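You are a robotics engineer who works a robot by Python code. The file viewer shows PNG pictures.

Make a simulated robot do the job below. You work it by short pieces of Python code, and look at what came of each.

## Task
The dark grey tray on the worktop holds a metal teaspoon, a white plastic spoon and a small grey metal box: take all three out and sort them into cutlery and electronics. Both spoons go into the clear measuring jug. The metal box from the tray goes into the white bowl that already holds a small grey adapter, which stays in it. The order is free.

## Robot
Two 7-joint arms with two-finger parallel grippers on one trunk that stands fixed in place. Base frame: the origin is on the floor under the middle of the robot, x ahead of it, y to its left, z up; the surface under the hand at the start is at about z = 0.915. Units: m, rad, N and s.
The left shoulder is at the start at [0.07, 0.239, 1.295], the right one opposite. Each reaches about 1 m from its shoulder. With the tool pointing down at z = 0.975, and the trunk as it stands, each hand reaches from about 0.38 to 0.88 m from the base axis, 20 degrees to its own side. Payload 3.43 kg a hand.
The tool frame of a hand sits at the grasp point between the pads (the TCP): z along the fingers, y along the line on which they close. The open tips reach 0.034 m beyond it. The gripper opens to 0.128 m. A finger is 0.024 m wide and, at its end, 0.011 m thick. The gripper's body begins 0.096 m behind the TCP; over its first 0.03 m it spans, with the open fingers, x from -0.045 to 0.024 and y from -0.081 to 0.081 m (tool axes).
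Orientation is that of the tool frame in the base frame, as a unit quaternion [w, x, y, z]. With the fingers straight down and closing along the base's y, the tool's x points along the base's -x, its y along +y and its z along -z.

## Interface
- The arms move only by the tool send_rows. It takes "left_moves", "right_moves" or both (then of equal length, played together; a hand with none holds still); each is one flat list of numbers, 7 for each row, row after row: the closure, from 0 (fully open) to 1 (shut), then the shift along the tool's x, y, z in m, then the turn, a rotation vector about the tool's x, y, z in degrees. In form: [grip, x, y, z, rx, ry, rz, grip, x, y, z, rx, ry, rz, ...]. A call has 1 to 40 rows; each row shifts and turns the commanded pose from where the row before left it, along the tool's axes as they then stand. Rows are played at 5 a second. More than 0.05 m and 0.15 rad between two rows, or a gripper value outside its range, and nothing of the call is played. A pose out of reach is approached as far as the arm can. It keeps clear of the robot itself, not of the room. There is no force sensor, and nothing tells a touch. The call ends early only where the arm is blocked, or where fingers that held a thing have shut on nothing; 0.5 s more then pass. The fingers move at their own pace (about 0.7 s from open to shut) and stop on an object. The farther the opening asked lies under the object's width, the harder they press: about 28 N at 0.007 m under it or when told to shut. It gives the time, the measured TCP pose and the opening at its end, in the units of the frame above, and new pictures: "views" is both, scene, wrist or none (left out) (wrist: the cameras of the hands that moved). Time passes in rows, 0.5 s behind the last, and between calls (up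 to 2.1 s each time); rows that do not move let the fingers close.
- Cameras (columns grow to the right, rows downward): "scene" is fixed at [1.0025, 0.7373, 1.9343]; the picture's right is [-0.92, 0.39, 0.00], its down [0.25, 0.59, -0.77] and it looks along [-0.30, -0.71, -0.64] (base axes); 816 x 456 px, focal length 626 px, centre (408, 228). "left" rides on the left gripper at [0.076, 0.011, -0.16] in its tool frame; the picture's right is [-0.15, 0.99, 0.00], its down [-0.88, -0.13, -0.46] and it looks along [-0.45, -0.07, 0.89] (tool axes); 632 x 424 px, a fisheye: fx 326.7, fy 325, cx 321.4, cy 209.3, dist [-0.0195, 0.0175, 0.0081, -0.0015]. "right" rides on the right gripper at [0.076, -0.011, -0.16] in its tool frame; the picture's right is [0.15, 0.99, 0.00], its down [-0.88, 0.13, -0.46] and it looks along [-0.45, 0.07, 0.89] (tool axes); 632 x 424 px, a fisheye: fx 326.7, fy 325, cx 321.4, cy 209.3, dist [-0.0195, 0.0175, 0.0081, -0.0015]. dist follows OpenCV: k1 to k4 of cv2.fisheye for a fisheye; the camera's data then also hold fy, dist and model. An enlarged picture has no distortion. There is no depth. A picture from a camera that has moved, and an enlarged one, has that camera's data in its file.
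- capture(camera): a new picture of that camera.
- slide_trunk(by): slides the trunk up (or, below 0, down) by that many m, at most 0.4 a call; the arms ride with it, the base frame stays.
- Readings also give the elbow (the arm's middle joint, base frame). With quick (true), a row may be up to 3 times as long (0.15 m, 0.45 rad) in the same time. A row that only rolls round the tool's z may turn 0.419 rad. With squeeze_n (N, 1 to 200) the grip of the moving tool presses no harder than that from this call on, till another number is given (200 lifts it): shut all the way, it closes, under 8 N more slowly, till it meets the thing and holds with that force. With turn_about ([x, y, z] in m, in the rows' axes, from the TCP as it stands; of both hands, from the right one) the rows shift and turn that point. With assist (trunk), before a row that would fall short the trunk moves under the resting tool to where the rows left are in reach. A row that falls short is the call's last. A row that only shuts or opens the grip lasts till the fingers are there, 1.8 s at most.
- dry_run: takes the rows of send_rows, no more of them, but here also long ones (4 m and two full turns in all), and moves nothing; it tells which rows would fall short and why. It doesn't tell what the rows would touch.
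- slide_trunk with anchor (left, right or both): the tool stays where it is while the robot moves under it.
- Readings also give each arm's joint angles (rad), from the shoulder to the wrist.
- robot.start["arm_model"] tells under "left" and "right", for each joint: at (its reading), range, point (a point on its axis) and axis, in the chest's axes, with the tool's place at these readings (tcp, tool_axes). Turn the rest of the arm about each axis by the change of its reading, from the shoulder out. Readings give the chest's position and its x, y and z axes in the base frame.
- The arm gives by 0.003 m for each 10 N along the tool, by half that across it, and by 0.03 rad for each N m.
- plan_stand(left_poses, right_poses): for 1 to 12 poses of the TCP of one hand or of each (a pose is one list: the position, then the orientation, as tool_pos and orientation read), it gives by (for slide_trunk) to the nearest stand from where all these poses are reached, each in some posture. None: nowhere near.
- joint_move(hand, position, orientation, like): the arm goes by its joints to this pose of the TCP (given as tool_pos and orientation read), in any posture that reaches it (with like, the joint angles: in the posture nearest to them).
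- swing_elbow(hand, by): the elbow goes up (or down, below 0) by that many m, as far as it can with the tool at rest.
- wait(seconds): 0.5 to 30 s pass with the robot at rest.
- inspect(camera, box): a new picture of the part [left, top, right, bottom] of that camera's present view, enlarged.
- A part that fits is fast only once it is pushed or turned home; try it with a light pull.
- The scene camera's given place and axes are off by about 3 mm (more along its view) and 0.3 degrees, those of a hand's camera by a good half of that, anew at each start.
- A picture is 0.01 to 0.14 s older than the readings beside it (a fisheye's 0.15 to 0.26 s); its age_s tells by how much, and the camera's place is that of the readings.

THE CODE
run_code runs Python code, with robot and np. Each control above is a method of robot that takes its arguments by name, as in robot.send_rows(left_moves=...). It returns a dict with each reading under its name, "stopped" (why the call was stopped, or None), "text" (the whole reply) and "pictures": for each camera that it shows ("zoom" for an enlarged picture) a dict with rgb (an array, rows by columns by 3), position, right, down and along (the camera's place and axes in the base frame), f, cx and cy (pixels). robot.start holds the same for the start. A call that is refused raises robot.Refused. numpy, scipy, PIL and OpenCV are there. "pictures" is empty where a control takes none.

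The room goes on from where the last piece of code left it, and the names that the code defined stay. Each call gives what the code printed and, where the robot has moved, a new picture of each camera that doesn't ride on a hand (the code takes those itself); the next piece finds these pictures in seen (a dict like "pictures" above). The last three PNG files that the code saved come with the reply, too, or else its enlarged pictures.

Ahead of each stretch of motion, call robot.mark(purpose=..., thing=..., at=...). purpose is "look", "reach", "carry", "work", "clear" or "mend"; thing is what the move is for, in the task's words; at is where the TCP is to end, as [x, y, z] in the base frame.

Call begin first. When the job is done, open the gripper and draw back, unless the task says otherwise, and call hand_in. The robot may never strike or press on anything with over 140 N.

Request:
begin()

```text
The code runs in /workdir/runs/start0.
time_s: 0.0
left_tool_pos: [0.5056, 0.1306, 1.289]
left_orientation: [-0.001, 0.0, 1.0, -0.001]
left_gripper_width: 0.1281
left_joint angles: [1.915, 0.574, -1.365, 1.909, 1.984, -1.829, 1.421]
left_elbow: [0.4242, 0.4434, 1.426]
right_tool_pos: [0.4364, -0.2875, 1.3341]
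right_orientation: [-0.002, 0.0, 1.0, 0.0]
right_gripper_width: 0.1281
right_joint angles: [1.97, 0.934, -1.229, 2.056, -1.007, 2.009, -1.848]
right_elbow: [0.3256, -0.5665, 1.4141]
trunk travel left (down, up): [-0.775, 0.165]
chest position: [0.005, -0.0013, 1.2948]
chest axes: [[1.0, -0.0004, -0.0038], [0.0004, 1.0, 0.0006], [0.0038, -0.0006, 1.0]]
at 0 s; pictures: scene
```

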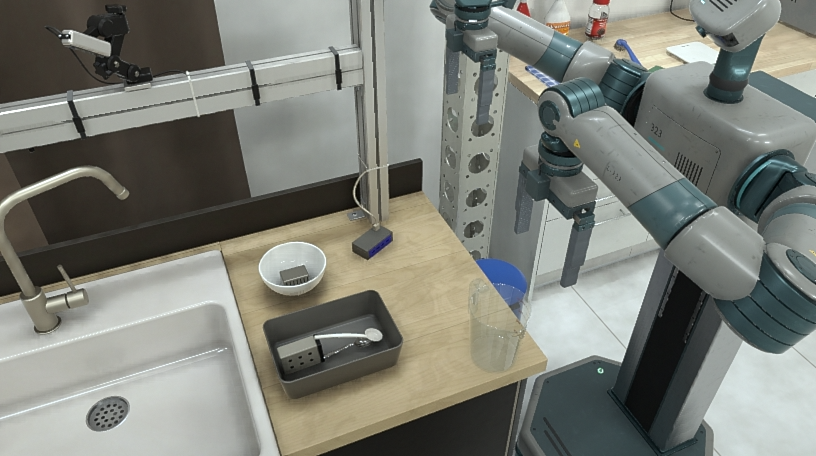

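```python
from PIL import Image
import json
print(robot.start.keys())
print(robot.start['arm_model'])
S=robot.start['pictures']['scene']
print({k:v for k,v in S.items() if k!='rgb'})
z1=robot.inspect(camera='scene',box=[255,280,415,400])
Image.fromarray(z1['pictures']['zoom']['rgb']).save('z1.png')
print({k:(v if k!='rgb' else v.shape) for k,v in z1['pictures']['zoom'].items()})
L0=robot.capture(camera='left');R0=robot.capture(camera='right')
Image.fromarray(L0['pictures']['left']['rgb']).save('l.png')
Image.fromarray(R0['pictures']['right']['rgb']).save('r.png')
print({k:v for k,v in L0['pictures']['left'].items() if k!='rgb'})
```

```text
dict_keys(['stopped', 'text', 'time_s', 'left_tool_pos', 'left_orientation', 'left_gripper_width', 'left_joint angles', 'left_elbow', 'right_tool_pos', 'right_orientation', 'right_gripper_width', 'right_joint angles', 'right_elbow', 'trunk travel left (down, up)', 'chest position', 'chest axes', 'pictures', 'arm_model'])
{'left': {'at': [1.91463, 0.57369, -1.36502, 1.90974, 1.98392, -1.82945, 1.4207], 'range': [[-1.15192, 2.96706], [-0.40143, 2.56563], [-2.56563, 2.56563], [0.03491, 2.51327], [-2.86234, 2.86234], [-2.00713, 2.00713], [-3.00197, 3.00197]], 'point': [[0.0651, 0.1641, 0.0005], [0.0651, 0.2403, 0.0005], [0.1666, 0.31, 0.0372], [0.4174, 0.446, 0.1351], [0.4618, 0.3509, 0.1757], [0.4945, 0.1321, 0.2346], [0.4948, 0.1321, 0.1796]], 'axis': [[0.0, -1.0, 0.0006], [-0.3407, 0.0006, 0.9402], [-0.7897, -0.5429, -0.2858], [0.4378, -0.1722, -0.8824], [-0.1428, 0.9557, -0.2574], [-0.9887, -0.1494, -0.0064], [-0.0066, 0.0006, 1.0]], 'slides': [False, False, False, False, False, False, False], 'tcp': [0.496, 0.132, -0.0014], 'tool_axes': [[-1.0, 0.0, -0.0066], [0.0, 1.0, -0.0006], [0.0066, -0.0006, -1.0]]}, 'right': {'at': [1.96978,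 0.93445, -1.22889, 2.05652, -1.00636, 2.00922, -1.84778], 'range': [[-1.15192, 2.96706], [-0.40143, 2.56563], [-2.56563, 2.56563], [0.03491, 2.51327], [-2.86234, 2.86234], [-2.00713, 2.00713], [-3.00197, 3.00197]], 'point': [[0.0651, -0.1625, 0.0007], [0.0651, -0.2386, 0.0008], [0.1354, -0.342, 0.0308], [0.3178, -0.5648, 0.1205], [0.3686, -0.4857, 0.1824], [0.4246, -0.2863, 0.2799], [0.425, -0.2863, 0.2249]], 'axis': [[0.0, -1.0, 0.0006], [0.392, -0.0006, -0.92], [0.5467, -0.8041, 0.2334], [-0.6174, -0.1988, 0.7611], [0.2449, 0.8709, 0.4261], [-0.9619, 0.2734, -0.006], [0.0063, 0.0001, -1.0]], 'slides': [False, False, False, False, False, False, False], 'tcp': [0.4261, -0.2863, 0.0439], 'tool_axes': [[-1.0, 0.0, -0.0063], [0.0, 1.0, 0.0001], [0.0063, 0.0001, -1.0]]}}
{'position': array([1.0025, 0.7373, 1.9343]), 'right': array([-0.9218,  0.3877,  0.    ]), 'down': array([ 0.2463,  0.5855, -0.7723]), 'along': array([-0.2995, -0.7119, -0.6352]), 'f': 626.4, 'cx': 408.0, 'cy': 228.0, 'age_s': 0.031}
{'position': array([1.0025, 0.7373, 1.9343]), 'right': array([-0.9218,  0.3877,  0.    ]), 'down': array([ 0.2463,  0.5855, -0.7723]), 'along': array([-0.2995, -0.7119, -0.6352]), 'f': 2380.4, 'cx': 685.4, 'cy': -197.6, 'age_s': 0.031, 'rgb': (456, 816, 3)}
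{'position': array([0.4304, 0.1409, 1.4472]), 'right': array([0.146 , 0.9893, 0.    ]), 'down': array([ 0.881 , -0.1301,  0.455 ]), 'along': array([ 0.4501, -0.0665, -0.8905]), 'f': 326.7, 'cx': 321.4, 'cy': 209.3, 'fy': 325.0, 'dist': array([-0.0195,  0.0175,  0.0081, -0.0015]), 'model': 'fisheye', 'age_s': 0.245}
at 0 s; pictures: z1.png, l.png, r.png
```

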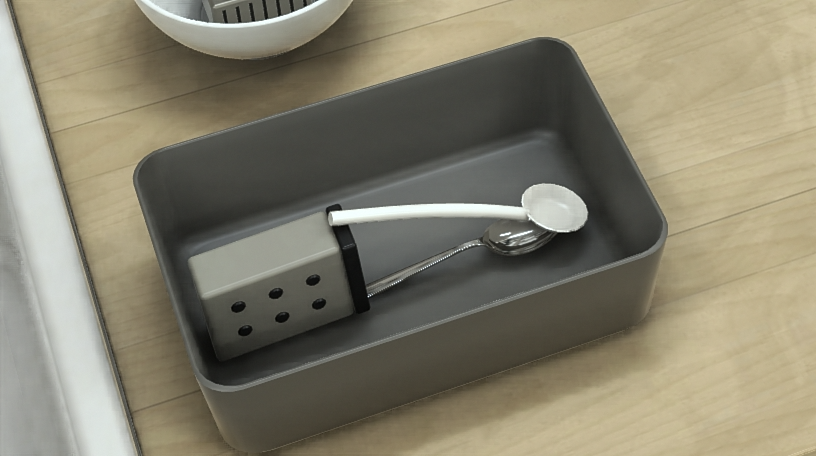

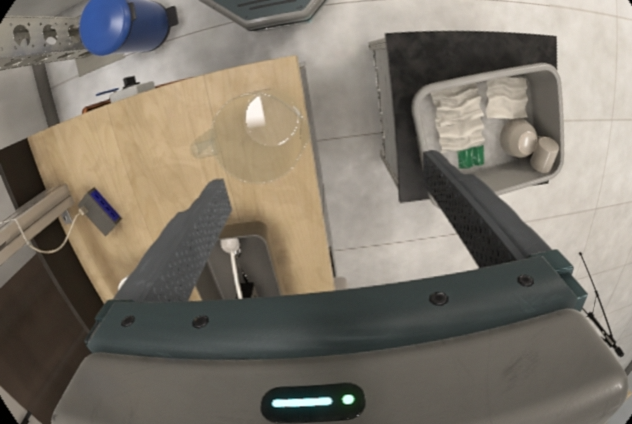

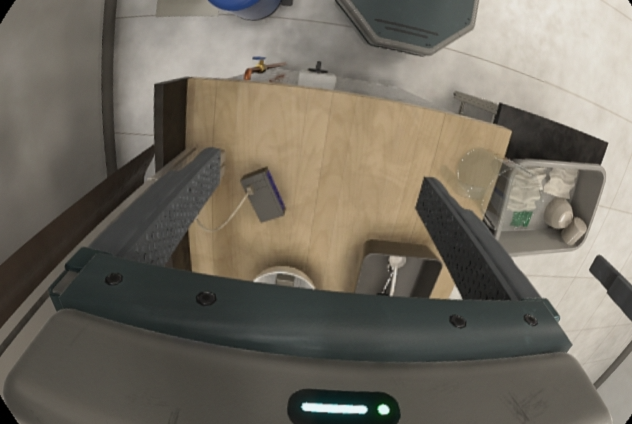

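```python
import cv2
from scipy.spatial.transform import Rotation as Rot
def ray(P,u,v):
    f=P['f'];fy=P.get('fy',f)
    x=(u-P['cx'])/f;y=(v-P['cy'])/fy
    if P.get('model')=='fisheye':
        p=cv2.fisheye.undistortPoints(np.array([[[x,y]]],float),np.eye(3),np.array(P['dist'],float))[0,0];x,y=p
    d=x*np.array(P['right'])+y*np.array(P['down'])+np.array(P['along'])
    return np.array(P['position']),d/np.linalg.norm(d)
def onz(P,u,v,z):
    o,d=ray(P,u,v);return o+d*(z-o[2])/d[2]
def proj(P,X):
    q=np.array(X,float)-P['position'];x=q@P['right'];y=q@P['down'];z=q@P['along']
    if P.get('model')=='fisheye':
        r=np.hypot(x,y);t=np.arctan2(r,z);k=P['dist'];td=t*(1+k[0]*t**2+k[1]*t**4+k[2]*t**6+k[3]*t**8)
        return np.array([P['cx']+P['f']*td*x/r,P['cy']+P['fy']*td*y/r])
    return np.array([P['cx']+P['f']*x/z,P['cy']+P.get('fy',P['f'])*y/z])
def tri(*obs):
    A=np.zeros((3,3));b=np.zeros(3);rs=[]
    for P,u,v in obs:
        o,d=ray(P,u,v);M=np.eye(3)-np.outer(d,d);A+=M;b+=M@o;rs.append((o,M))
    X=np.linalg.solve(A,b);return X,[float(np.linalg.norm(M@(X-o))) for o,M in rs]
def zoom(cam,box,name):
    P=robot.inspect(camera=cam,box=box)['pictures']['zoom'];Image.fromarray(P['rgb']).save(name);return P
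Z1=z1['pictures']['zoom']
np.set_printoptions(precision=4,suppress=True)
Z2=zoom('scene',[270,315,395,385],'z2.png')
ZL=zoom('left',[190,210,290,310],'zl.png')
ZR=zoom('right',[350,230,450,310],'zr.png')
```

```text
at 0 s; pictures: z2.png, zl.png, zr.png
```

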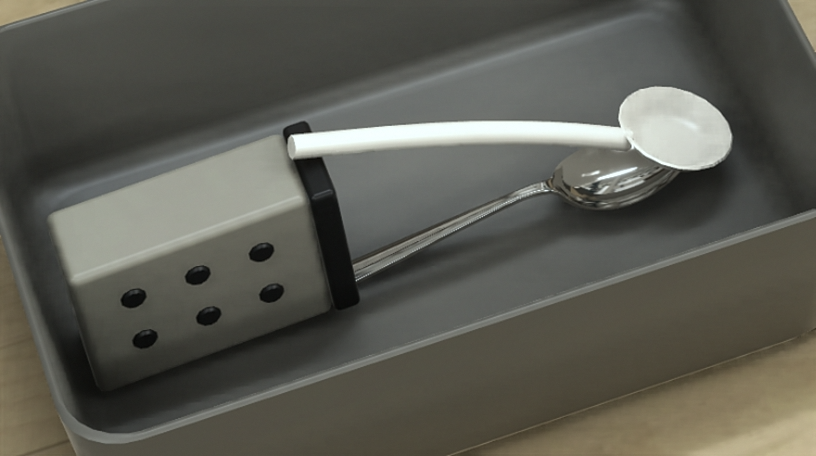

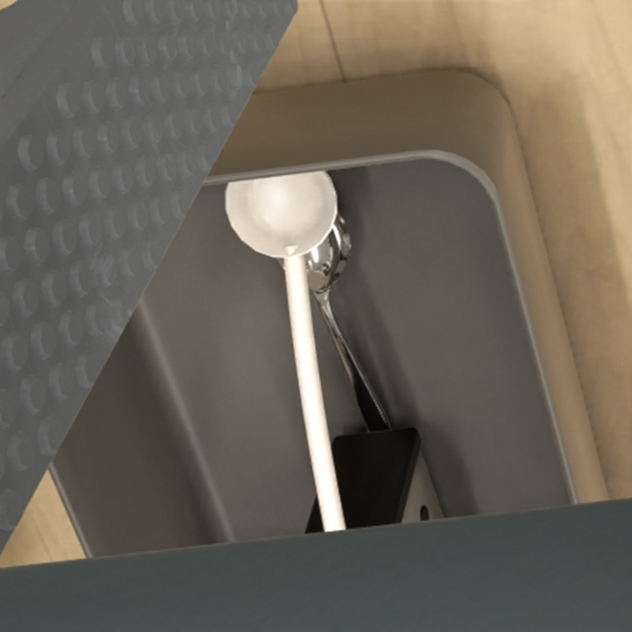

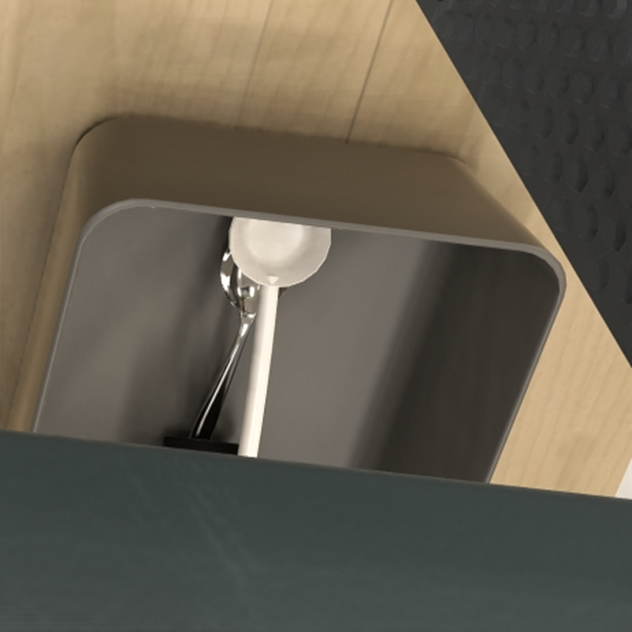

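```python
ZB=zoom('scene',[240,232,350,302],'zb.png')
ZJ=zoom('scene',[430,255,570,385],'zj.png')
ZJL=zoom('left',[180,75,320,195],'zjl.png')
```

```text
at 0 s; pictures: zb.png, zj.png, zjl.png
```

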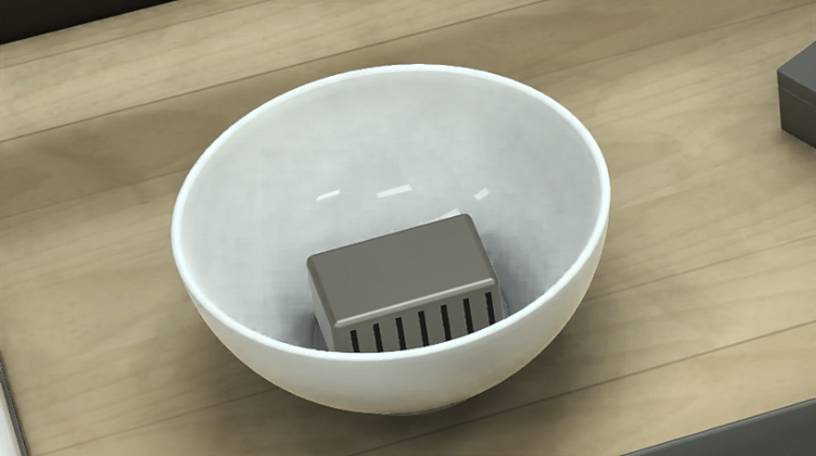

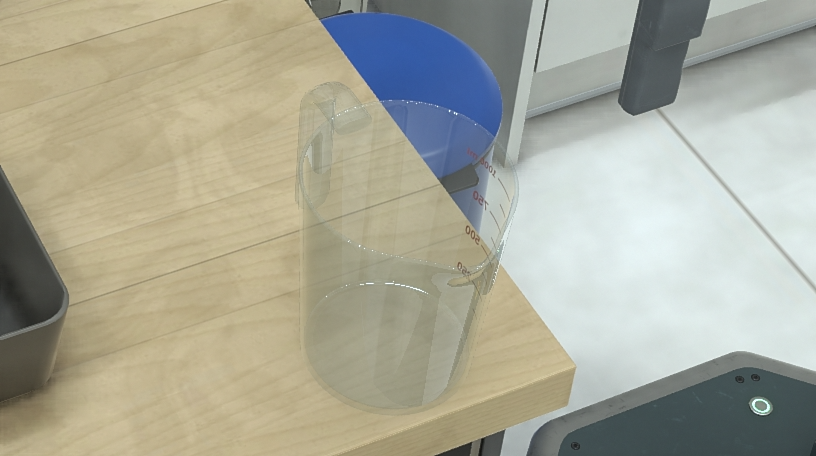

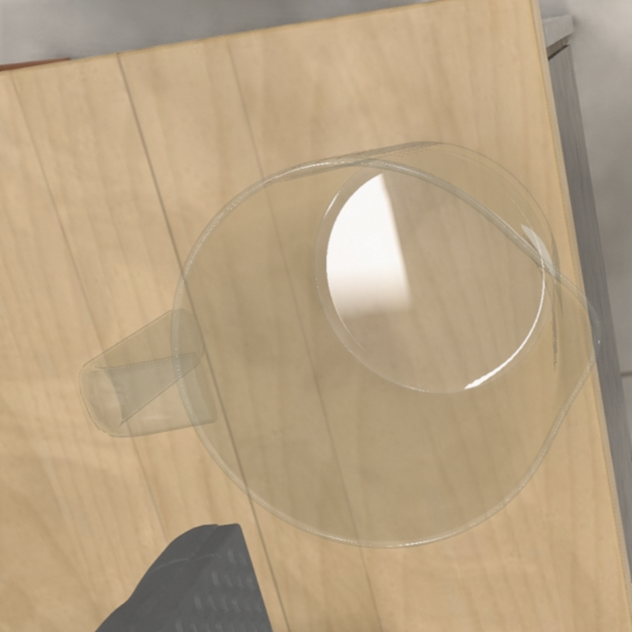

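```python
print('wjunc',tri((Z2,630,137),(ZL,292,250),(ZR,272,281)))
print('wjunc',tri((ZL,292,250),(ZR,272,281)))
print('wbowl',tri((Z2,676,128),(ZL,281,205),(ZR,280,236)))
print('tneck',tri((Z2,551,186),(ZL,321,292),(ZR,248,318)))
print('box lower corner',tri((Z2,358,302),(ZL,416,430)))
print('table corner',tri((ZJ,575,366),(L0['pictures']['left'],297,56)))
print('table corner',tri((ZJ,575,366),(R0['pictures']['right'],511,130)))
print('spout',tri((ZJ,489,291),(ZJL,598,335)))
for z in (.96,.965,.97,.975,.98):
    print(z,'top',[onz(Z2,*p,z) for p in [(50,214),(72,282),(328,192),(305,122)]], 'wend',onz(Z2,291,147,z))
for z in (.92,.925):
    print(z,'bot',[onz(Z2,*p,z) for p in [(100,391),(358,304)]])
from scipy.optimize import least_squares
def fitcirc(obs,x0):
    def r(x):
        return [np.linalg.norm(onz(P,u,v,x[2])[:2]-x[:2])-x[3] for P,u,v in obs]
    s=least_squares(r,x0);return s.x,s.fun
print(fitcirc([(ZJ,*p) for p in [(301,175),(330,120),(400,100),(460,117),(330,232),(400,258)]]+[(ZJL,*p) for p in [(175,350),(200,240),(280,175),(240,485),(390,546),(500,505)]],[.45,0,1.07,.06]))
for z in (.975,.985,.995):
    pts=np.array([onz(ZB,*p,z) for p in [(172,235),(230,127),(420,64),(560,107),(610,190),(545,300),(370,360),(230,322)]])
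    s=least_squares(lambda x:np.linalg.norm(pts[:,:2]-x[:2],axis=1)-x[2],[.7,-.3,.07]);print(z,s.x,s.fun)
print('trayrim',tri((Z1,664,240),(ZL,478,170),(ZR,555,262)), tri((Z1,560,40),(ZR,100,212)))
```

```text
wjunc (array([ 0.7502, -0.08  ,  0.9463]), [0.0010518092332125416, 0.0009450311177117203, 0.00016699640384561785])
wjunc (array([ 0.7506, -0.0795,  0.9451]), [0.0001731277796571908, 0.000173127779657432])
wbowl (array([ 0.7341, -0.0806,  0.9421]), [0.0016653442073071396, 0.0010832419418380494, 0.0012858782864422016])
tneck (array([ 0.7766, -0.0802,  0.9345]), [0.0013955584140556544, 0.0012742873747376962, 0.00025311928792791637])
box lower corner (array([ 0.8453, -0.0652,  0.9279]), [0.0011736823313151974, 0.0011736823313149957])
table corner (array([0.4258, 0.1017, 0.9234]), [0.00266717784894215, 0.002667177848942098])
table corner (array([0.4195, 0.095 , 0.9144]), [0.003085956465887555, 0.0030859564658874163])
spout (array([0.5183, 0.1186, 1.0534]), [0.00434290078514571, 0.004342900785145593])
0.96 top [array([ 0.9273, -0.1097,  0.96  ]), array([ 0.9275, -0.0815,  0.96  ]), array([ 0.8467, -0.0851,  0.96  ]), array([ 0.8452, -0.1149,  0.96  ])] wend [ 0.8521 -0.1068  0.96  ]
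0.965 top [array([ 0.9277, -0.1053,  0.965 ]), array([ 0.9279, -0.0773,  0.965 ]), array([ 0.8475, -0.0809,  0.965 ]), array([ 0.846 , -0.1105,  0.965 ])] wend [ 0.8529 -0.1025  0.965 ]
0.97 top [array([ 0.9281, -0.101 ,  0.97  ]), array([ 0.9282, -0.0731,  0.97  ]), array([ 0.8483, -0.0767,  0.97  ]), array([ 0.8468, -0.1061,  0.97  ])] wend [ 0.8537 -0.0981  0.97  ]
0.975 top [array([ 0.9285, -0.0966,  0.975 ]), array([ 0.9286, -0.0689,  0.975 ]), array([ 0.8491, -0.0724,  0.975 ]), array([ 0.8477, -0.1018,  0.975 ])] wend [ 0.8544 -0.0938  0.975 ]
0.98 top [array([ 0.9289, -0.0923,  0.98  ]), array([ 0.929 , -0.0647,  0.98  ]), array([ 0.8499, -0.0682,  0.98  ]), array([ 0.8485, -0.0974,  0.98  ])] wend [ 0.8552 -0.0895  0.98  ]
0.92 bot [array([ 0.9267, -0.0708,  0.92  ]), array([ 0.8446, -0.0722,  0.92  ])]
0.925 bot [array([ 0.9271, -0.0668,  0.925 ]), array([ 0.8454, -0.0682,  0.925 ])]
(array([0.5194, 0.044 , 1.0623, 0.0585]), array([ 0.0008,  0.0017,  0.0025, -0.0006,  0.0021, -0.0009, -0.002 ,
       -0.0004,  0.0005, -0.0024, -0.0012, -0.0002]))
0.975 [ 0.8392 -0.3224  0.0748] [ 0.0001  0.0005  0.0004 -0.0011  0.0004  0.0001  0.0008 -0.0011]
0.985 [ 0.8409 -0.3114  0.074 ] [ 0.0001  0.0005  0.0004 -0.001   0.0004  0.0001  0.0008 -0.0011]
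0.995 [ 0.8426 -0.3003  0.0732] [ 0.0001  0.0005  0.0004 -0.001   0.0004  0.0001  0.0007 -0.0011]
trayrim (array([ 0.7027, -0.0013,  0.9861]), [0.002319063209529887, 0.0029735855799981163, 0.002536330058584932]) (array([ 0.7015, -0.1599,  0.9863]), [0.0004228849516444748, 0.0004228849516443916])
at 0 s; pictures: none, as the robot has not moved
```

```python
def dense(pl,n=400):
    pl=np.array(pl,float);t=np.r_[0,np.cumsum(np.linalg.norm(np.diff(pl,axis=0),axis=1))];s=np.linspace(0,t[-1],n)
    return np.c_[np.interp(s,t,pl[:,0]),np.interp(s,t,pl[:,1])]
def match(Pa,pa,Pb,plb):
    best=min((tri((Pa,*pa),(Pb,*q)) for q in dense(plb)),key=lambda r:r[1][0]);return best
c2=[(291,147),(350,141),(410,136),(470,132),(530,132),(580,135),(630,140)]
for p in [(296,260),(299,310),(305,370),(315,430),(327,490),(335,528)]: print('L',match(ZL,p,Z2,c2))
for p in [(268,290),(263,340),(257,400),(249,455)]: print('R',match(ZR,p,Z2,c2))
ZF=zoom('scene',[470,130,650,300],'zf.png')
R_down=np.array([[-1,0,0],[0,1,0],[0,0,-1.]])
def ori(tilt=0,yaw=0,side=0):
    # tilt: fingers point toward +x (before yaw)
    return (Rot.from_euler('z',yaw,degrees=True)*Rot.from_euler('x',side,degrees=True)*Rot.from_euler('y',-tilt,degrees=True)).as_matrix()@R_down
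def quat(R):
    q=Rot.from_matrix(R).as_quat();return [q[3],q[0],q[1],q[2]]
def mat(q): return Rot.from_quat([q[1],q[2],q[3],q[0]]).as_matrix()
for nm,p,R in [('w',[.82,-.09,.99],ori(3,-8)),('w',[.818,-.09,.99],ori(7,-8)),('wpre',[.81,-.09,1.06],ori(7,-8)),('box',[.88,-.087,.965],ori(22,0)),('bowl',[.84,-.33,.99],ori(22,0)),('jug',[.52,.045,1.04],ori(50,60)),('tea',[.78,-.08,.95],ori(38,0))]:
    print(nm,robot.plan_stand(right_poses=[list(p)+quat(R)])['text'])
```

```text
L (array([ 0.7516, -0.0773,  0.9495]), [2.817195961187488e-05, 2.8171959611891446e-05])
L (array([ 0.7663, -0.0785,  0.9571]), [4.237395924050563e-05, 4.237395924059239e-05])
L (array([ 0.784 , -0.0791,  0.966 ]), [1.114093197858245e-05, 1.1140931978492152e-05])
L (array([ 0.8021, -0.0785,  0.9748]), [2.5222529312757047e-05, 2.5222529312946206e-05])
L (array([ 0.8215, -0.078 ,  0.9822]), [6.328418781126082e-06, 6.32841878116262e-06])
L (array([ 0.8341, -0.0776,  0.9866]), [1.680207724580311e-05, 1.6802077245678972e-05])
R (array([ 0.7536, -0.0808,  0.9472]), [4.673267847120751e-05, 4.673267847130802e-05])
R (array([ 0.7693, -0.0806,  0.9566]), [6.721563298967948e-06, 6.7215632989737455e-06])
R (array([ 0.7886, -0.0801,  0.9671]), [5.369283351616551e-05, 5.3692833515913815e-05])
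R (array([ 0.8079, -0.08  ,  0.9752]), [1.656736640107904e-06, 1.6567366401032187e-06])
w by: None
w by: None
wpre by: 0.0
box by: None
bowl by: 0.0
jug by: 0.0
tea by: 0.0
at 0 s; pictures: scene, zf.png
```

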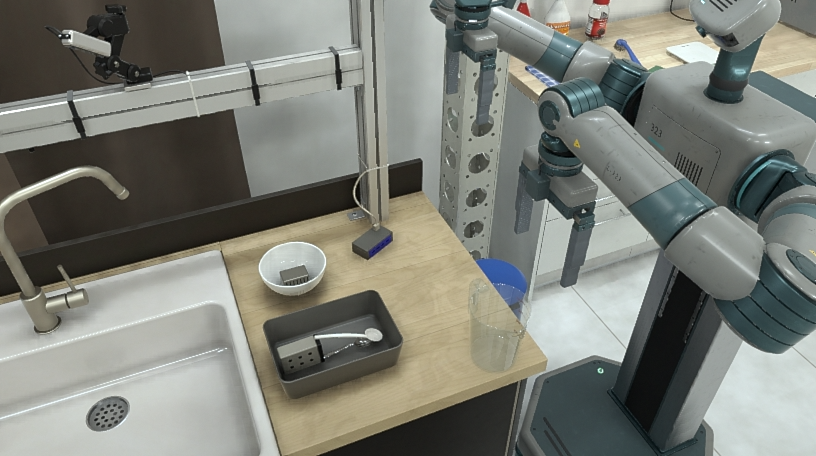

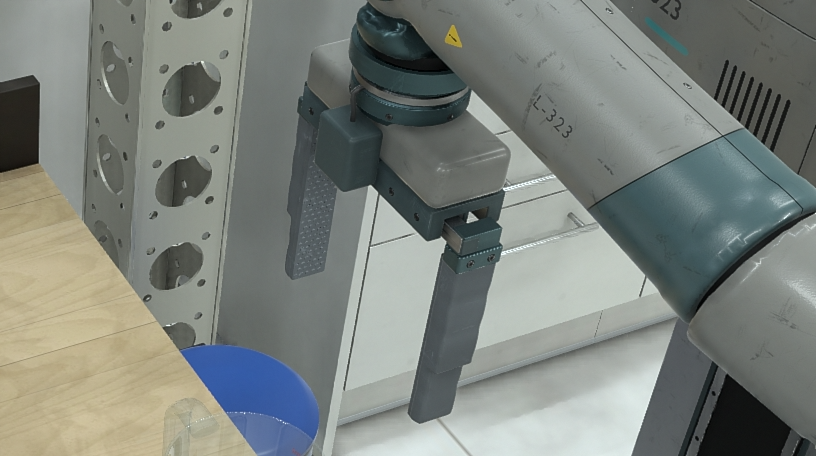

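```python
state=robot.start
def cur(hand='right'):
    return np.array(state[hand+'_tool_pos']),mat(state[hand+'_orientation'])
def mkrows(p,R,wps,g0,step=.04,ang=.12):
    rows=[];g=g0
    for w in wps:
        p1,R1,g1=w[:3];st=w[3] if len(w)>3 else step
        p1=np.array(p1,float);rv=Rot.from_matrix(R.T@R1).as_rotvec()
        n=max(1,int(np.ceil(max(np.linalg.norm(p1-p)/st,np.linalg.norm(rv)/ang))))
        dp=(p1-p)/n
        for i in range(n):
            rows+=[float(g+(g1-g)*(i+1)/n)]+list(map(float,R.T@dp))+list(map(float,np.degrees(rv/n)))
            R=R@Rot.from_rotvec(rv/n).as_matrix()
        p=p1;g=g1
    return rows
p0,R0m=cur()
for nm,p,R in [('w',[.82,-.08,1.0],ori(3)),('w',[.81,-.08,1.0],ori(5)),('w',[.80,-.08,1.0],ori(0)),('w',[.815,-.08,1.0],ori(10)),('box',[.875,-.08,.975],ori(22,0)),('box',[.875,-.08,.975],ori(28,0)),('box',[.87,-.08,.975],ori(33,0))]:
    r=robot.dry_run(right_moves=mkrows(p0,R0m,[(p,R,.6)],0))
    print(nm,p,r['text'],robot.plan_stand(right_poses=[list(p)+quat(R)])['text'])
```

```text
w [0.82, -0.08, 1.0] every row is in reach by: None
w [0.81, -0.08, 1.0] every row is in reach by: None
w [0.8, -0.08, 1.0] every row is in reach by: None
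w [0.815, -0.08, 1.0] every row is in reach by: 0.0
box [0.875, -0.08, 0.975] every row is in reach by: None
box [0.875, -0.08, 0.975] every row is in reach by: -0.1
box [0.87, -0.08, 0.975] every row is in reach by: -0.1
at 0 s; pictures: scene
```

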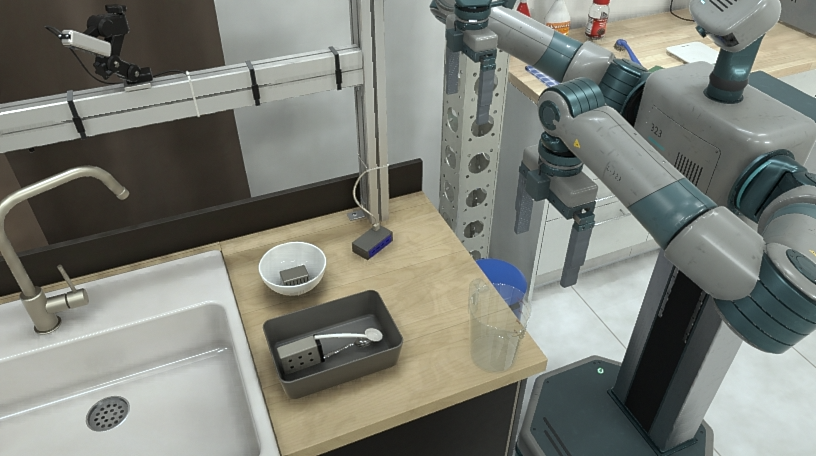

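```python
def path_rows(poses,p,R):
    rows=[]
    for p1,R1,g in poses:
        rows+=[float(np.clip(g,0,1))]+list(map(float,R.T@(p1-p)))+list(map(float,np.degrees(Rot.from_matrix(R.T@R1).as_rotvec())))
        p,R=p1,R1
    return rows
from scipy.interpolate import PchipInterpolator
def smooth(p,R,g0,wps,step=.04,ang=.12):
    P=[p]+[np.array(w[0],float) for w in wps];RV=[np.zeros(3)]+[Rot.from_matrix(w[1]@R.T).as_rotvec() for w in wps];G=[g0]+[w[2] for w in wps]
    d=[max(np.linalg.norm(P[i+1]-P[i])/step,np.linalg.norm(RV[i+1]-RV[i])/ang,.3) for i in range(len(wps))]
    d=[x*(w[3] if len(w)>3 else 1) for x,w in zip(d,wps)]
    t=np.r_[0,np.cumsum(d)];f=PchipInterpolator(t,np.c_[P,RV,G])
    n=int(np.ceil(t[-1]))+1
    while True:
        w=np.ones(n)
        if n>2: w[0]=w[-1]=.5
        s=np.cumsum(w)/w.sum()*t[-1]
        poses=[(v[:3],Rot.from_rotvec(v[3:6]).as_matrix()@R,v[6]) for v in f(s)]
        a=np.array(path_rows(poses,p,R)).reshape(-1,7)
        if np.linalg.norm(a[:,1:4],axis=1).max()<.049 and np.linalg.norm(a[:,4:],axis=1).max()<8.4: return poses
        n+=1
grip=0.
def go(wps,step=.04,ang=.12,extra=[],dry=False,**kw):
    global state,grip
    p,R=cur();poses=smooth(p,R,grip,wps,step,ang) if wps else []
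    rows=path_rows(poses,p,R)+list(extra)
    d=robot.dry_run(right_moves=rows)['text']
    print(len(rows)//7,'rows;',d)
    if dry or 'every row is in reach' not in d: return poses
    state=robot.send_rows(right_moves=rows,**kw);grip=rows[-7]
    print(state['text']);return poses
def cap(cam,name=None):
    P=robot.capture(camera=cam)['pictures'][cam]
    if name: Image.fromarray(P['rgb']).save(name)
    return P
print('column',onz(S,377,222,.92))
robot.mark(purpose='reach',thing='white plastic spoon',at=[.817,-.08,1.0])
go([([.813,-.08,1.06],ori(3),.62)])
R1=cap('right','r.png')
```

```text
column [ 0.5885 -0.4529  0.92  ]
14 rows; every row is in reach
time_s: 3.5
left_tool_pos: [0.5051, 0.1311, 1.2895]
left_orientation: [-0.001, 0.0, 1.0, -0.001]
left_gripper_width: 0.1281
left_joint angles: [1.916, 0.574, -1.365, 1.915, 1.986, -1.829, 1.424]
left_elbow: [0.4255, 0.4454, 1.4297]
right_tool_pos: [0.814, -0.0786, 1.0604]
right_orientation: [0.025, -0.002, 1.0, -0.001]
right_gripper_width: 0.0489
right_joint angles: [1.599, 0.08, -1.639, 0.682, -1.534, 1.506, -2.545]
right_elbow: [0.5006, -0.2421, 1.303]
right joints allow a turn about the tool's z of: [5.585, -0.349]
trunk travel left (down, up): [-0.775, 0.165]
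chest position: [0.0064, 0.0004, 1.2945]
chest axes: [[1.0, -0.0001, -0.0047], [0.0001, 1.0, -0.0003], [0.0047, 0.0003, 1.0]]
at 4 s; pictures: scene, r.png
```

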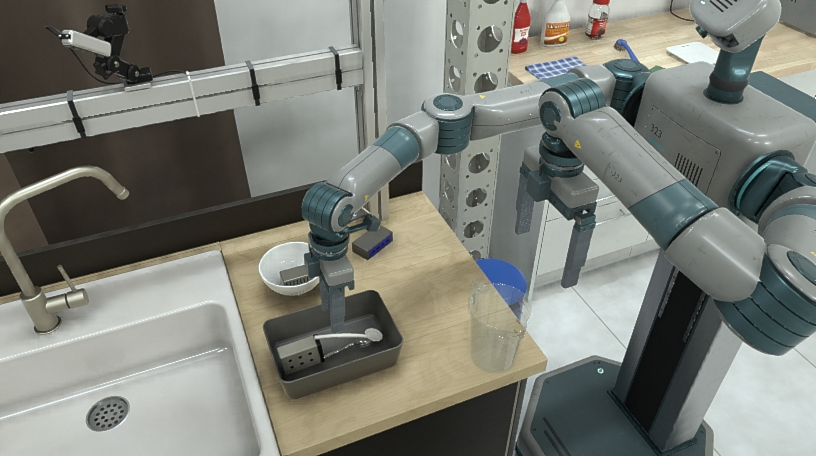

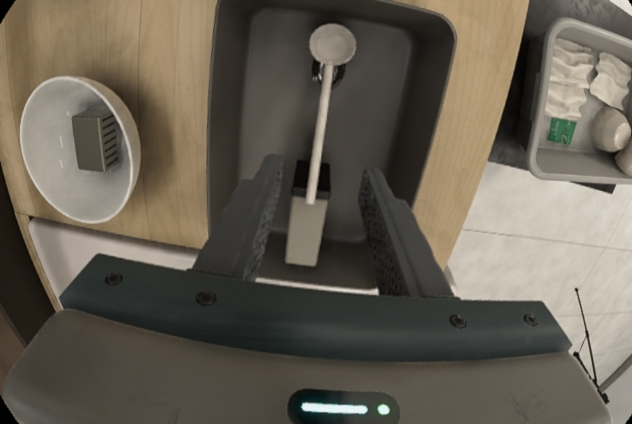

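```python
A1=zoom('right',[245,145,385,285],'a1.png')
A2=zoom('right',[255,10,395,150],'a2.png')
A3=zoom('right',[5,65,170,230],'a3.png')
```

```text
at 4 s; pictures: a1.png, a2.png, a3.png
```

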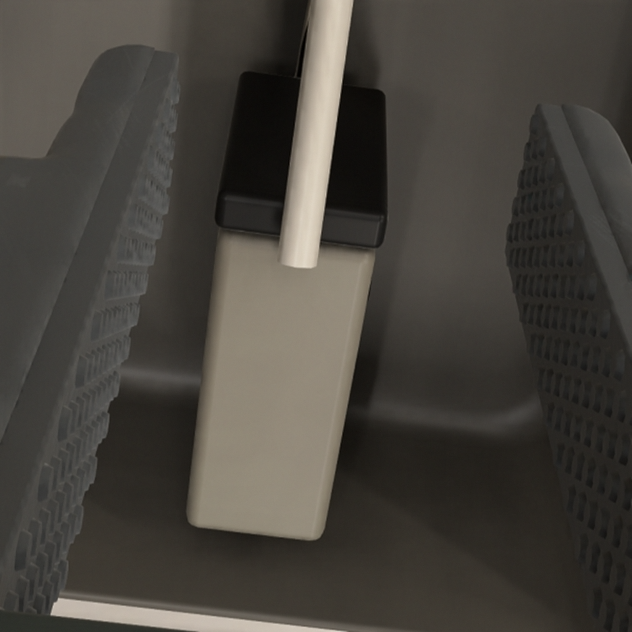

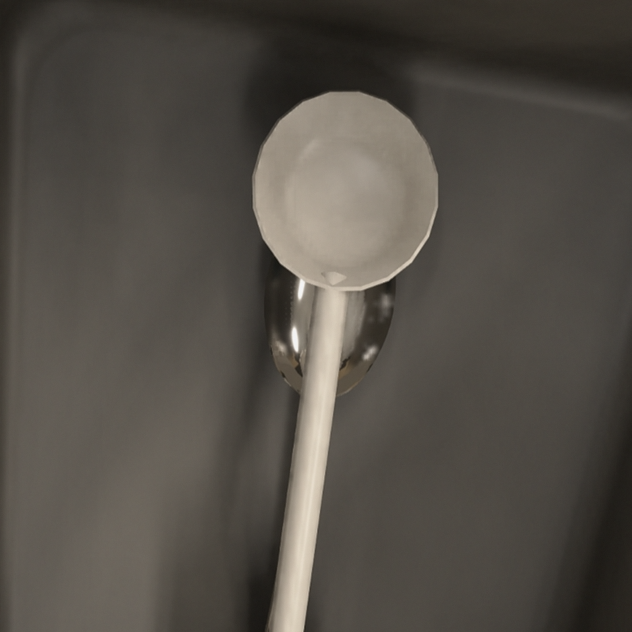

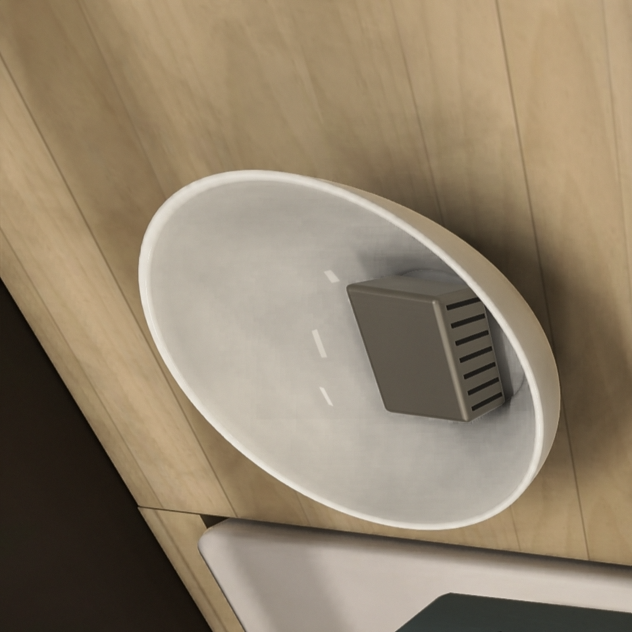

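```python
print('wend',tri((Z2,291,147),(A1,298,264)))
print('wjunc',tri((Z2,630,137),(A2,333,281)),tri((ZR,272,281),(A2,333,281)))
print('wtip',tri((Z2,722,117),(A2,355,92)))
for p in [(330,300),(320,400),(305,500),(288,625)]: print(match(A2,p,Z2,c2))
for p in [(330,10),(320,100),(308,200)]: print(match(A1,p,Z2,c2))
print('box far -y',tri((Z2,49,214),(A1,188,526)))
print('box far +y',tri((Z2,72,282),(A1,321,540)))
print('cap -y',tri((Z2,307,122),(A1,220,194)))
print('cap +y',tri((Z2,331,192),(A1,383,214)))
print('cap bot +y',tri((Z2,358,302),(A1,384,92)))
print('adapter',[tri((ZB,*a),(A3,*b)) for a,b in [((468,213),(348,286)),((497,281),(437,299)),((335,326),(465,419)),((307,259),(386,408))]])
print(fitcirc([(ZB,*p) for p in [(172,235),(230,127),(420,64),(560,107),(610,190),(545,300),(370,360),(230,322)]]+[(A3,*p) for p in [(139,270),(165,202),(250,170),(400,220),(520,337),(543,420),(520,495),(440,529),(300,486),(185,395)]],[.84,-.31,.985,.074]))
p,R=cur()
for s in(-1,1): print('tip',proj(A1,p+R@[.012,s*.0245,.034]),proj(A1,p+R@[-.012,s*.0245,.034]))
print('tray far rim',onz(A1,200,610,.986), onz(Z1,165,290,.986))
```

```text
wend (array([ 0.8562, -0.0822,  0.988 ]), [0.0003992361639721681, 0.0003992361639722296])
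wjunc (array([ 0.7493, -0.0828,  0.9441]), [0.000542499439301622, 0.0005424994393016752]) (array([ 0.748 , -0.082 ,  0.9496]), [0.0008352059544439796, 0.0008352059544440271])
wtip (array([ 0.7168, -0.084 ,  0.9382]), [0.0016511255163529964, 0.0016511255163528752])
(array([ 0.7524, -0.0827,  0.9446]), [3.09220216391396e-05, 3.0922021639099434e-05])
(array([ 0.7705, -0.082 ,  0.9558]), [1.513391873300722e-05, 1.513391873307543e-05])
(array([ 0.7892, -0.0822,  0.965 ]), [3.623882678305233e-05, 3.623882678309147e-05])
(array([ 0.8134, -0.0822,  0.9746]), [3.388543569275035e-05, 3.3885435692668153e-05])
(array([ 0.8118, -0.0826,  0.9738]), [5.810548040212349e-05, 5.810548040194044e-05])
(array([ 0.8269, -0.0822,  0.9792]), [5.540694544919166e-05, 5.540694544926848e-05])
(array([ 0.8439, -0.0818,  0.9851]), [1.4923008296158005e-05, 1.492300829624334e-05])
box far -y (array([ 0.9293, -0.0961,  0.9766]), [0.000698014966366138, 0.0006980149663661146])
box far +y (array([ 0.9289, -0.0676,  0.9768]), [0.00022507482567787475, 0.00022507482567777801])
cap -y (array([ 0.8479, -0.0978,  0.9794]), [0.00015754283290912236, 0.00015754283290905945])
cap +y (array([ 0.8484, -0.0678,  0.9793]), [0.0008104122192446582, 0.0008104122192448946])
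cap bot +y (array([ 0.845 , -0.0672,  0.9267]), [0.0005129239437154339, 0.0005129239437154031])
adapter [(array([ 0.8114, -0.3345,  0.9516]), [0.000340308698255839, 0.0003403086982559977]), (array([ 0.8114, -0.2974,  0.9511]), [0.00031622135577818615, 0.0003162213557782975]), (array([ 0.869 , -0.298 ,  0.9514]), [0.0010342660449259473, 0.0010342660449258322]), (array([ 0.8695, -0.3361,  0.9502]), [0.0011617818521581333, 0.0011617818521579711])]
(array([ 0.8402, -0.3144,  0.9833,  0.0751]), array([-0.0007, -0.0012, -0.0018, -0.0029, -0.0007, -0.0001,  0.0011,
       -0.0011,  0.0014,  0.0008,  0.0007,  0.0001,  0.0017, -0.0005,
       -0.0004,  0.0007, -0.0008,  0.0037]))
tip [186.7801  56.2468] [171.7868 210.0959]
tip [527.276  103.6286] [495.186 252.742]
tray far rim [ 0.9447 -0.0916  0.986 ] [ 0.9457 -0.0715  0.986 ]
at 4 s; pictures: none, as the robot has not moved
```

```python
robot.mark(purpose='reach',thing='white plastic spoon',at=[.821,-.0825,.998])
go([([.821,-.0825,.998],ori(2),.74)],step=.025,extra=[1,0,0,0,0,0,0],squeeze_n=18)
R2=cap('right','r.png')
Z3=zoom('scene',[255,280,415,400],'z.png')
```

```text
5 rows; every row is in reach
time_s: 6.0
left_tool_pos: [0.5057, 0.1323, 1.289]
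left_orientation: [-0.001, 0.0, 1.0, -0.001]
left_gripper_width: 0.1281
left_joint angles: [1.916, 0.574, -1.365, 1.915, 1.986, -1.829, 1.424]
left_elbow: [0.4231, 0.4461, 1.4291]
right_tool_pos: [0.8222, -0.0796, 0.9995]
right_orientation: [0.019, 0.002, 1.0, 0.001]
right_gripper_width: 0.0059
right_joint angles: [1.515, 0.024, -1.649, 0.534, -1.55, 1.443, -2.625]
right_elbow: [0.497, -0.2176, 1.2685]
right joints allow a turn about the tool's z of: [5.585, -0.349]
trunk travel left (down, up): [-0.775, 0.165]
chest position: [0.0057, 0.0008, 1.2942]
chest axes: [[1.0, 0.0, -0.005], [0.0, 1.0, -0.0008], [0.005, 0.0008, 1.0]]
at 6 s; pictures: scene, r.png, z.png
```

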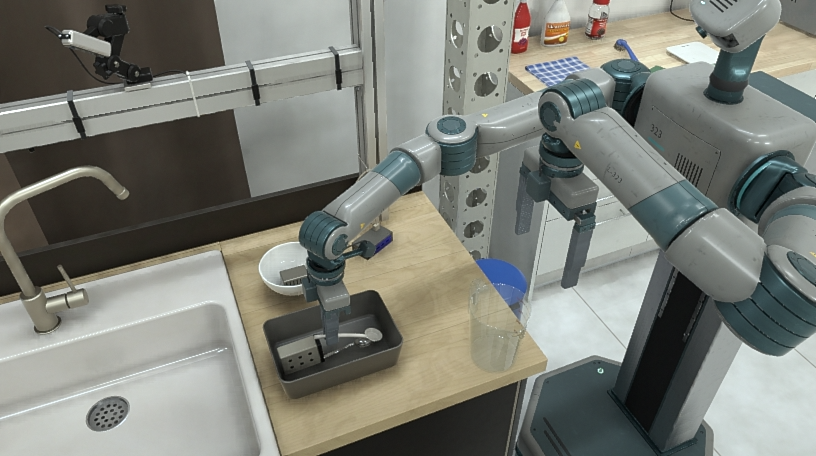

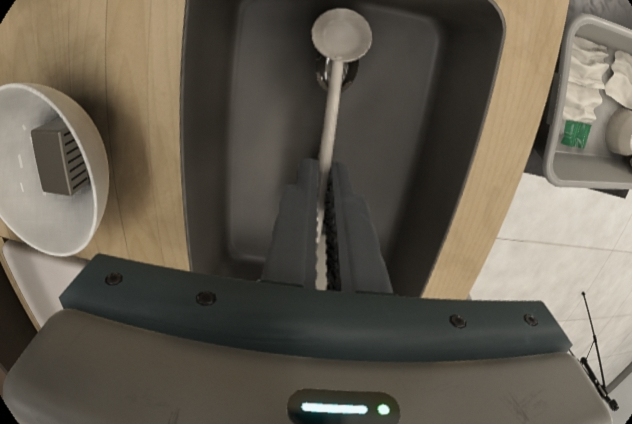

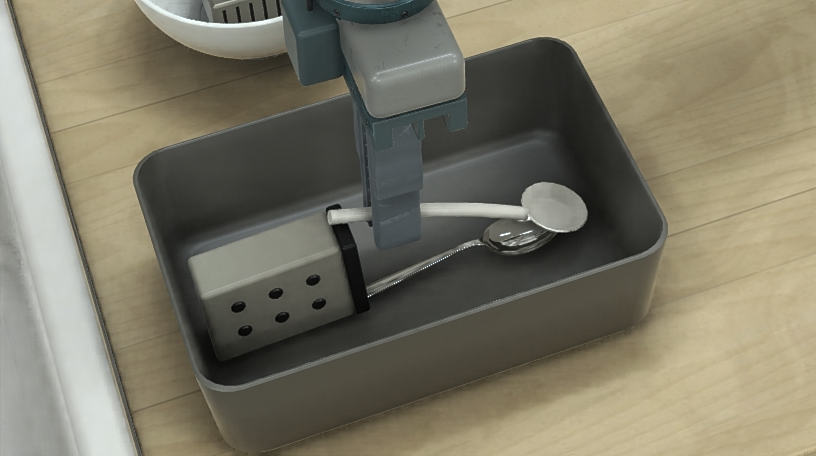

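```python
p,R=cur()
def ontool(P,u,v,axis,val,pose=None):
    p,R=pose or cur();o,d=ray(P,u,v);o=R.T@(o-p);d=R.T@d;return o+d*(val-o[axis])/d[axis]
for uv in [(262,280),(392,291),(279,212),(366,208),(284,185),(298,170),(346,172),(305,159),(338,164)]: print(uv,ontool(R2,*uv,0,.013))
pts=np.array([onz(ZJL,*q,.921) for q in [(327,265),(545,270),(450,392),(380,173),(520,350),(360,345)]])
print(least_squares(lambda x:np.linalg.norm(pts[:,:2]-x[:2],axis=1)-x[2],[.5,0,.05]).x)
pts=np.array([onz(ZJ,*q,.917) for q in [(303,355),(330,395),(392,414),(440,402),(468,375)]])
print(least_squares(lambda x:np.linalg.norm(pts[:,:2]-x[:2],axis=1)-x[2],[.5,0.04,.05]).x)
def overlay(P,pts,name,col=(255,0,0),img=None):
    im=P['rgb'].copy() if img is None else img
    for X in pts:
        u,v=proj(P,X)
        if abs(u)<5000 and abs(v)<5000: cv2.circle(im,(int(round(u)),int(round(v))),1,col,-1)
    if name: Image.fromarray(im).save(name)
    return im
JC=np.array([.5195,.0435]);th=np.linspace(0,2*np.pi,60)
jp=[[JC[0]+r*np.cos(t),JC[1]+r*np.sin(t),z] for r,z in [(.057,1.062),(.046,.921)] for t in th]
overlay(ZJ,jp,'o1.png');overlay(ZJL,jp,'o2.png')
```

```text
(262, 280) [ 0.013  -0.0207 -0.0849]
(392, 291) [ 0.013   0.0195 -0.0835]
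(279, 212) [ 0.013  -0.0204 -0.0408]
(366, 208) [ 0.013   0.0179 -0.0261]
(284, 185) [ 0.013  -0.0213 -0.0124]
(298, 170) [ 0.013  -0.0159  0.0111]
(346, 172) [0.013  0.0116 0.0186]
(305, 159) [ 0.013 -0.013  0.032]
(338, 164) [0.013  0.0075 0.0312]
[0.5202 0.0463 0.0439]
[0.518  0.0394 0.05  ]
at 6 s; pictures: o1.png, o2.png
```

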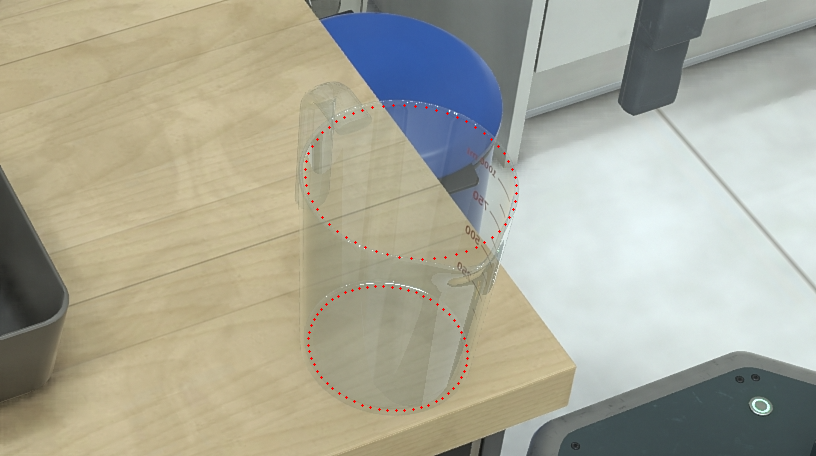

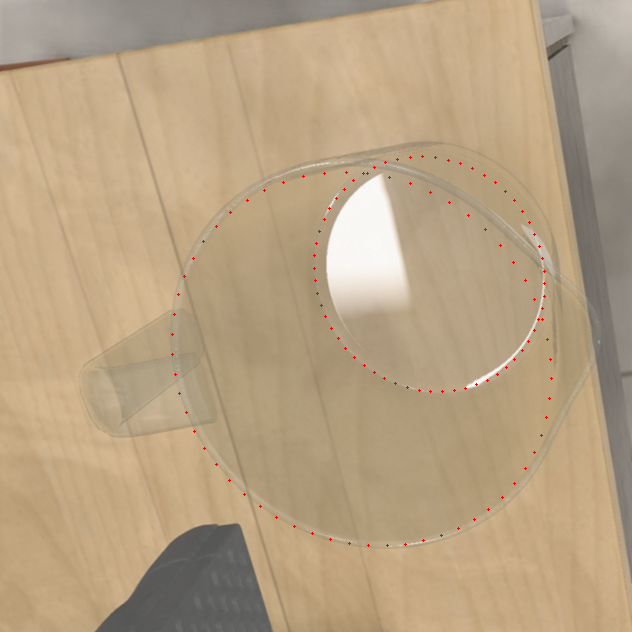

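```python
JC=np.array([.519,.0435])
def boxpts(x0,x1,y0,y1,z0,z1,s=.004):
    ax=[np.linspace(a,b,max(2,int(abs(b-a)/s)+1)) for a,b in((x0,x1),(y0,y1),(z0,z1))]
    G=np.stack(np.meshgrid(*ax,indexing='ij'),-1);m=np.ones(G.shape[:3],bool);m[1:-1,1:-1,1:-1]=False
    return G[m]
def hand(w):
    L=[]
    for s in(-1,1):
        L+=[boxpts(-.012,.012,s*w/2,s*(w/2+.011),0,.034),boxpts(-.014,.014,s*w/2,s*(w/2+.018),-.096,.002)]
    L+=[boxpts(-.045,.024,-.081,.081,-.16,-.096,.008),boxpts(.05,.10,-.04,.02,-.19,-.145,.008)]
    return np.vstack(L)
def jugclear(X):
    r=np.linalg.norm(X[:,:2]-JC,axis=1);a=np.array([.047,.921]);b=np.array([.057,1.062]);Q=np.c_[r,X[:,2]]
    t=np.clip((Q-a)@(b-a)/((b-a)@(b-a)),0,1);return np.linalg.norm(Q-a-t[:,None]*(b-a),axis=1).min()
pg,Rg=np.array([.8215,-.0822,.999]),ori(2.1)
cl=dense([(.7524,.9446),(.7705,.9558),(.7892,.965),(.8134,.9746),(.8439,.9851),(.8562,.988)],30)
W=[[x+dx,-.0822+dy,z+dz] for x,z in cl for dx,dy,dz in[(0,.004,0),(0,-.004,0),(0,0,.004),(0,0,-.004)]]
W+=[[.7335+r*np.cos(t)+dz*-.2,-.0822+r*np.sin(t),.9425+.2*r*np.cos(t)+dz] for r,dz in[(.0175,0),(.010,-.009)] for t in th]
WS=(np.array(W)-pg)@Rg
H=hand(.02)
for zl in(.924,.929):
  for tl in(38,42,46,50,54):
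    Rr=ori(tl);z=zl-(WS@Rr.T)[:,2].min();res=[]
    for dx in np.arange(-.02,.03,.001):
        q=np.array([JC[0]+dx,JC[1],z]);a=jugclear(H@Rr.T+q);b=jugclear(WS@Rr.T+q);res.append((min(a,b+.003),a,b,dx))
    print(zl,tl,round(z,4),np.array(max(res)))
```

```text
0.924 38 1.0351 [0.009  0.0091 0.006  0.009 ]
0.924 42 1.0377 [0.0102 0.0102 0.0107 0.006 ]
0.924 46 1.0404 [0.0091 0.0091 0.014  0.007 ]
0.924 50 1.0425 [0.0076 0.0076 0.0143 0.008 ]
0.924 54 1.044 [0.0059 0.0059 0.0148 0.009 ]
0.929 38 1.0401 [0.0093 0.0094 0.0063 0.009 ]
0.929 42 1.0427 [0.0121 0.0121 0.0101 0.005 ]
0.929 46 1.0454 [0.0111 0.0111 0.0163 0.005 ]
0.929 50 1.0475 [0.0099 0.0099 0.0166 0.006 ]
0.929 54 1.049 [0.0083 0.0083 0.0175 0.007 ]
at 6 s; pictures: none, as the robot has not moved
```

```python
from scipy.spatial import cKDTree
LH=cKDTree(hand(.128)@R_down.T+np.array([.5055,.131,1.289]))
def check(poses,obj,w=.007):
    Hh=hand(w)
    for p,R,g in poses:
        X=Hh@R.T+p;O=obj@R.T+p
        print(p,'left %.3f'%LH.query(np.vstack([X,O]))[0].min(),'jug hand %.3f obj %.3f'%(jugclear(X),jugclear(O)),'objlow',O[O[:,2].argmin()])
for yaw in(45,65):
    d=np.array([np.cos(np.radians(yaw)),np.sin(np.radians(yaw))])
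    q=JC+.005*d
    wp=[([.815,-.082,1.07],ori(3),1),([.70,-.04,1.165],ori(22,yaw*.4),1),([*q,1.192],ori(44,yaw),1)]
    ps=go(wp,dry=True);check(ps,WS)
    go(wp+[([*q,1.04],ori(44,yaw),1)],dry=True)
```

```text
12 rows; every row is in reach
[ 0.8215 -0.0811  1.0209] left 0.234 jug hand 0.194 obj 0.180 objlow [ 0.7255 -0.0812  0.9531]
[ 0.817  -0.082   1.0595] left 0.223 jug hand 0.212 obj 0.175 objlow [ 0.7216 -0.0824  0.9909]
[ 0.8062 -0.08    1.0906] left 0.206 jug hand 0.222 obj 0.165 objlow [ 0.7128 -0.0821  1.0194]
[ 0.7802 -0.0712  1.1198] left 0.173 jug hand 0.213 obj 0.144 objlow [ 0.693  -0.0789  1.0414]
[ 0.7456 -0.0581  1.1446] left 0.141 jug hand 0.185 obj 0.118 objlow [ 0.668  -0.0727  1.0575]
[ 0.7099 -0.0441  1.1618] left 0.100 jug hand 0.158 obj 0.093 objlow [ 0.643  -0.0642  1.0673]
[ 0.6781 -0.0307  1.1709] left 0.058 jug hand 0.133 obj 0.070 objlow [ 0.6199 -0.0531  1.0713]
[ 0.6455 -0.016   1.1785] left 0.033 jug hand 0.111 obj 0.046 objlow [ 0.5964 -0.04    1.0745]
[0.6118 0.0003 1.1847] left 0.008 jug hand 0.096 obj 0.026 objlow [ 0.5717 -0.0238  1.077 ]
[0.577  0.018  1.1893] left 0.001 jug hand 0.093 obj 0.016 objlow [ 0.5456 -0.0047  1.0783]
[0.541  0.037  1.1917] left 0.003 jug hand 0.097 obj 0.024 objlow [0.51   0.0078 1.078 ]
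[0.5225 0.047  1.192 ] left 0.014 jug hand 0.102 obj 0.028 objlow [0.4947 0.0205 1.0769]
18 rows; every row is in reach
15 rows; every row is in reach
[ 0.8215 -0.081   1.0202] left 0.234 jug hand 0.193 obj 0.180 objlow [ 0.7255 -0.0812  0.9525]
[ 0.8174 -0.082   1.0577] left 0.224 jug hand 0.211 obj 0.175 objlow [ 0.7219 -0.0824  0.9891]
[ 0.8096 -0.081   1.085 ] left 0.211 jug hand 0.222 obj 0.168 objlow [ 0.7154 -0.0827  1.0146]
[ 0.7921 -0.0756  1.1093] left 0.189 jug hand 0.223 obj 0.154 objlow [ 0.7021 -0.0825  1.0341]
[ 0.7675 -0.0667  1.1309] left 0.165 jug hand 0.202 obj 0.137 objlow [ 0.6844 -0.0812  1.0491]
[ 0.7396 -0.0559  1.1486] left 0.141 jug hand 0.180 obj 0.119 objlow [ 0.6656 -0.078   1.0599]
[ 0.7119 -0.0449  1.1611] left 0.102 jug hand 0.158 obj 0.102 objlow [ 0.6475 -0.0729  1.0669]
[ 0.6873 -0.0347  1.1684] left 0.076 jug hand 0.138 obj 0.085 objlow [ 0.6305 -0.0655  1.0703]
[ 0.6629 -0.024   1.1745] left 0.059 jug hand 0.120 obj 0.068 objlow [ 0.6139 -0.0571  1.0729]
[ 0.6381 -0.0125  1.1798] left 0.041 jug hand 0.105 obj 0.051 objlow [ 0.5968 -0.0465  1.0752]
[ 0.6129 -0.0003  1.1844] left 0.019 jug hand 0.095 obj 0.035 objlow [ 0.5791 -0.0338  1.077 ]
[0.5872 0.0127 1.188 ] left 0.001 jug hand 0.092 obj 0.021 objlow [ 0.5605 -0.0193  1.0781]
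[0.5611 0.0263 1.1905] left 0.007 jug hand 0.095 obj 0.017 objlow [ 0.5409 -0.003   1.0785]
[0.5346 0.0406 1.1918] left 0.019 jug hand 0.099 obj 0.023 objlow [0.5159 0.0036 1.0778]
[0.5211 0.048  1.192 ] left 0.023 jug hand 0.102 obj 0.028 objlow [0.504  0.0136 1.0769]
20 rows; every row is in reach
at 6 s; pictures: scene
```

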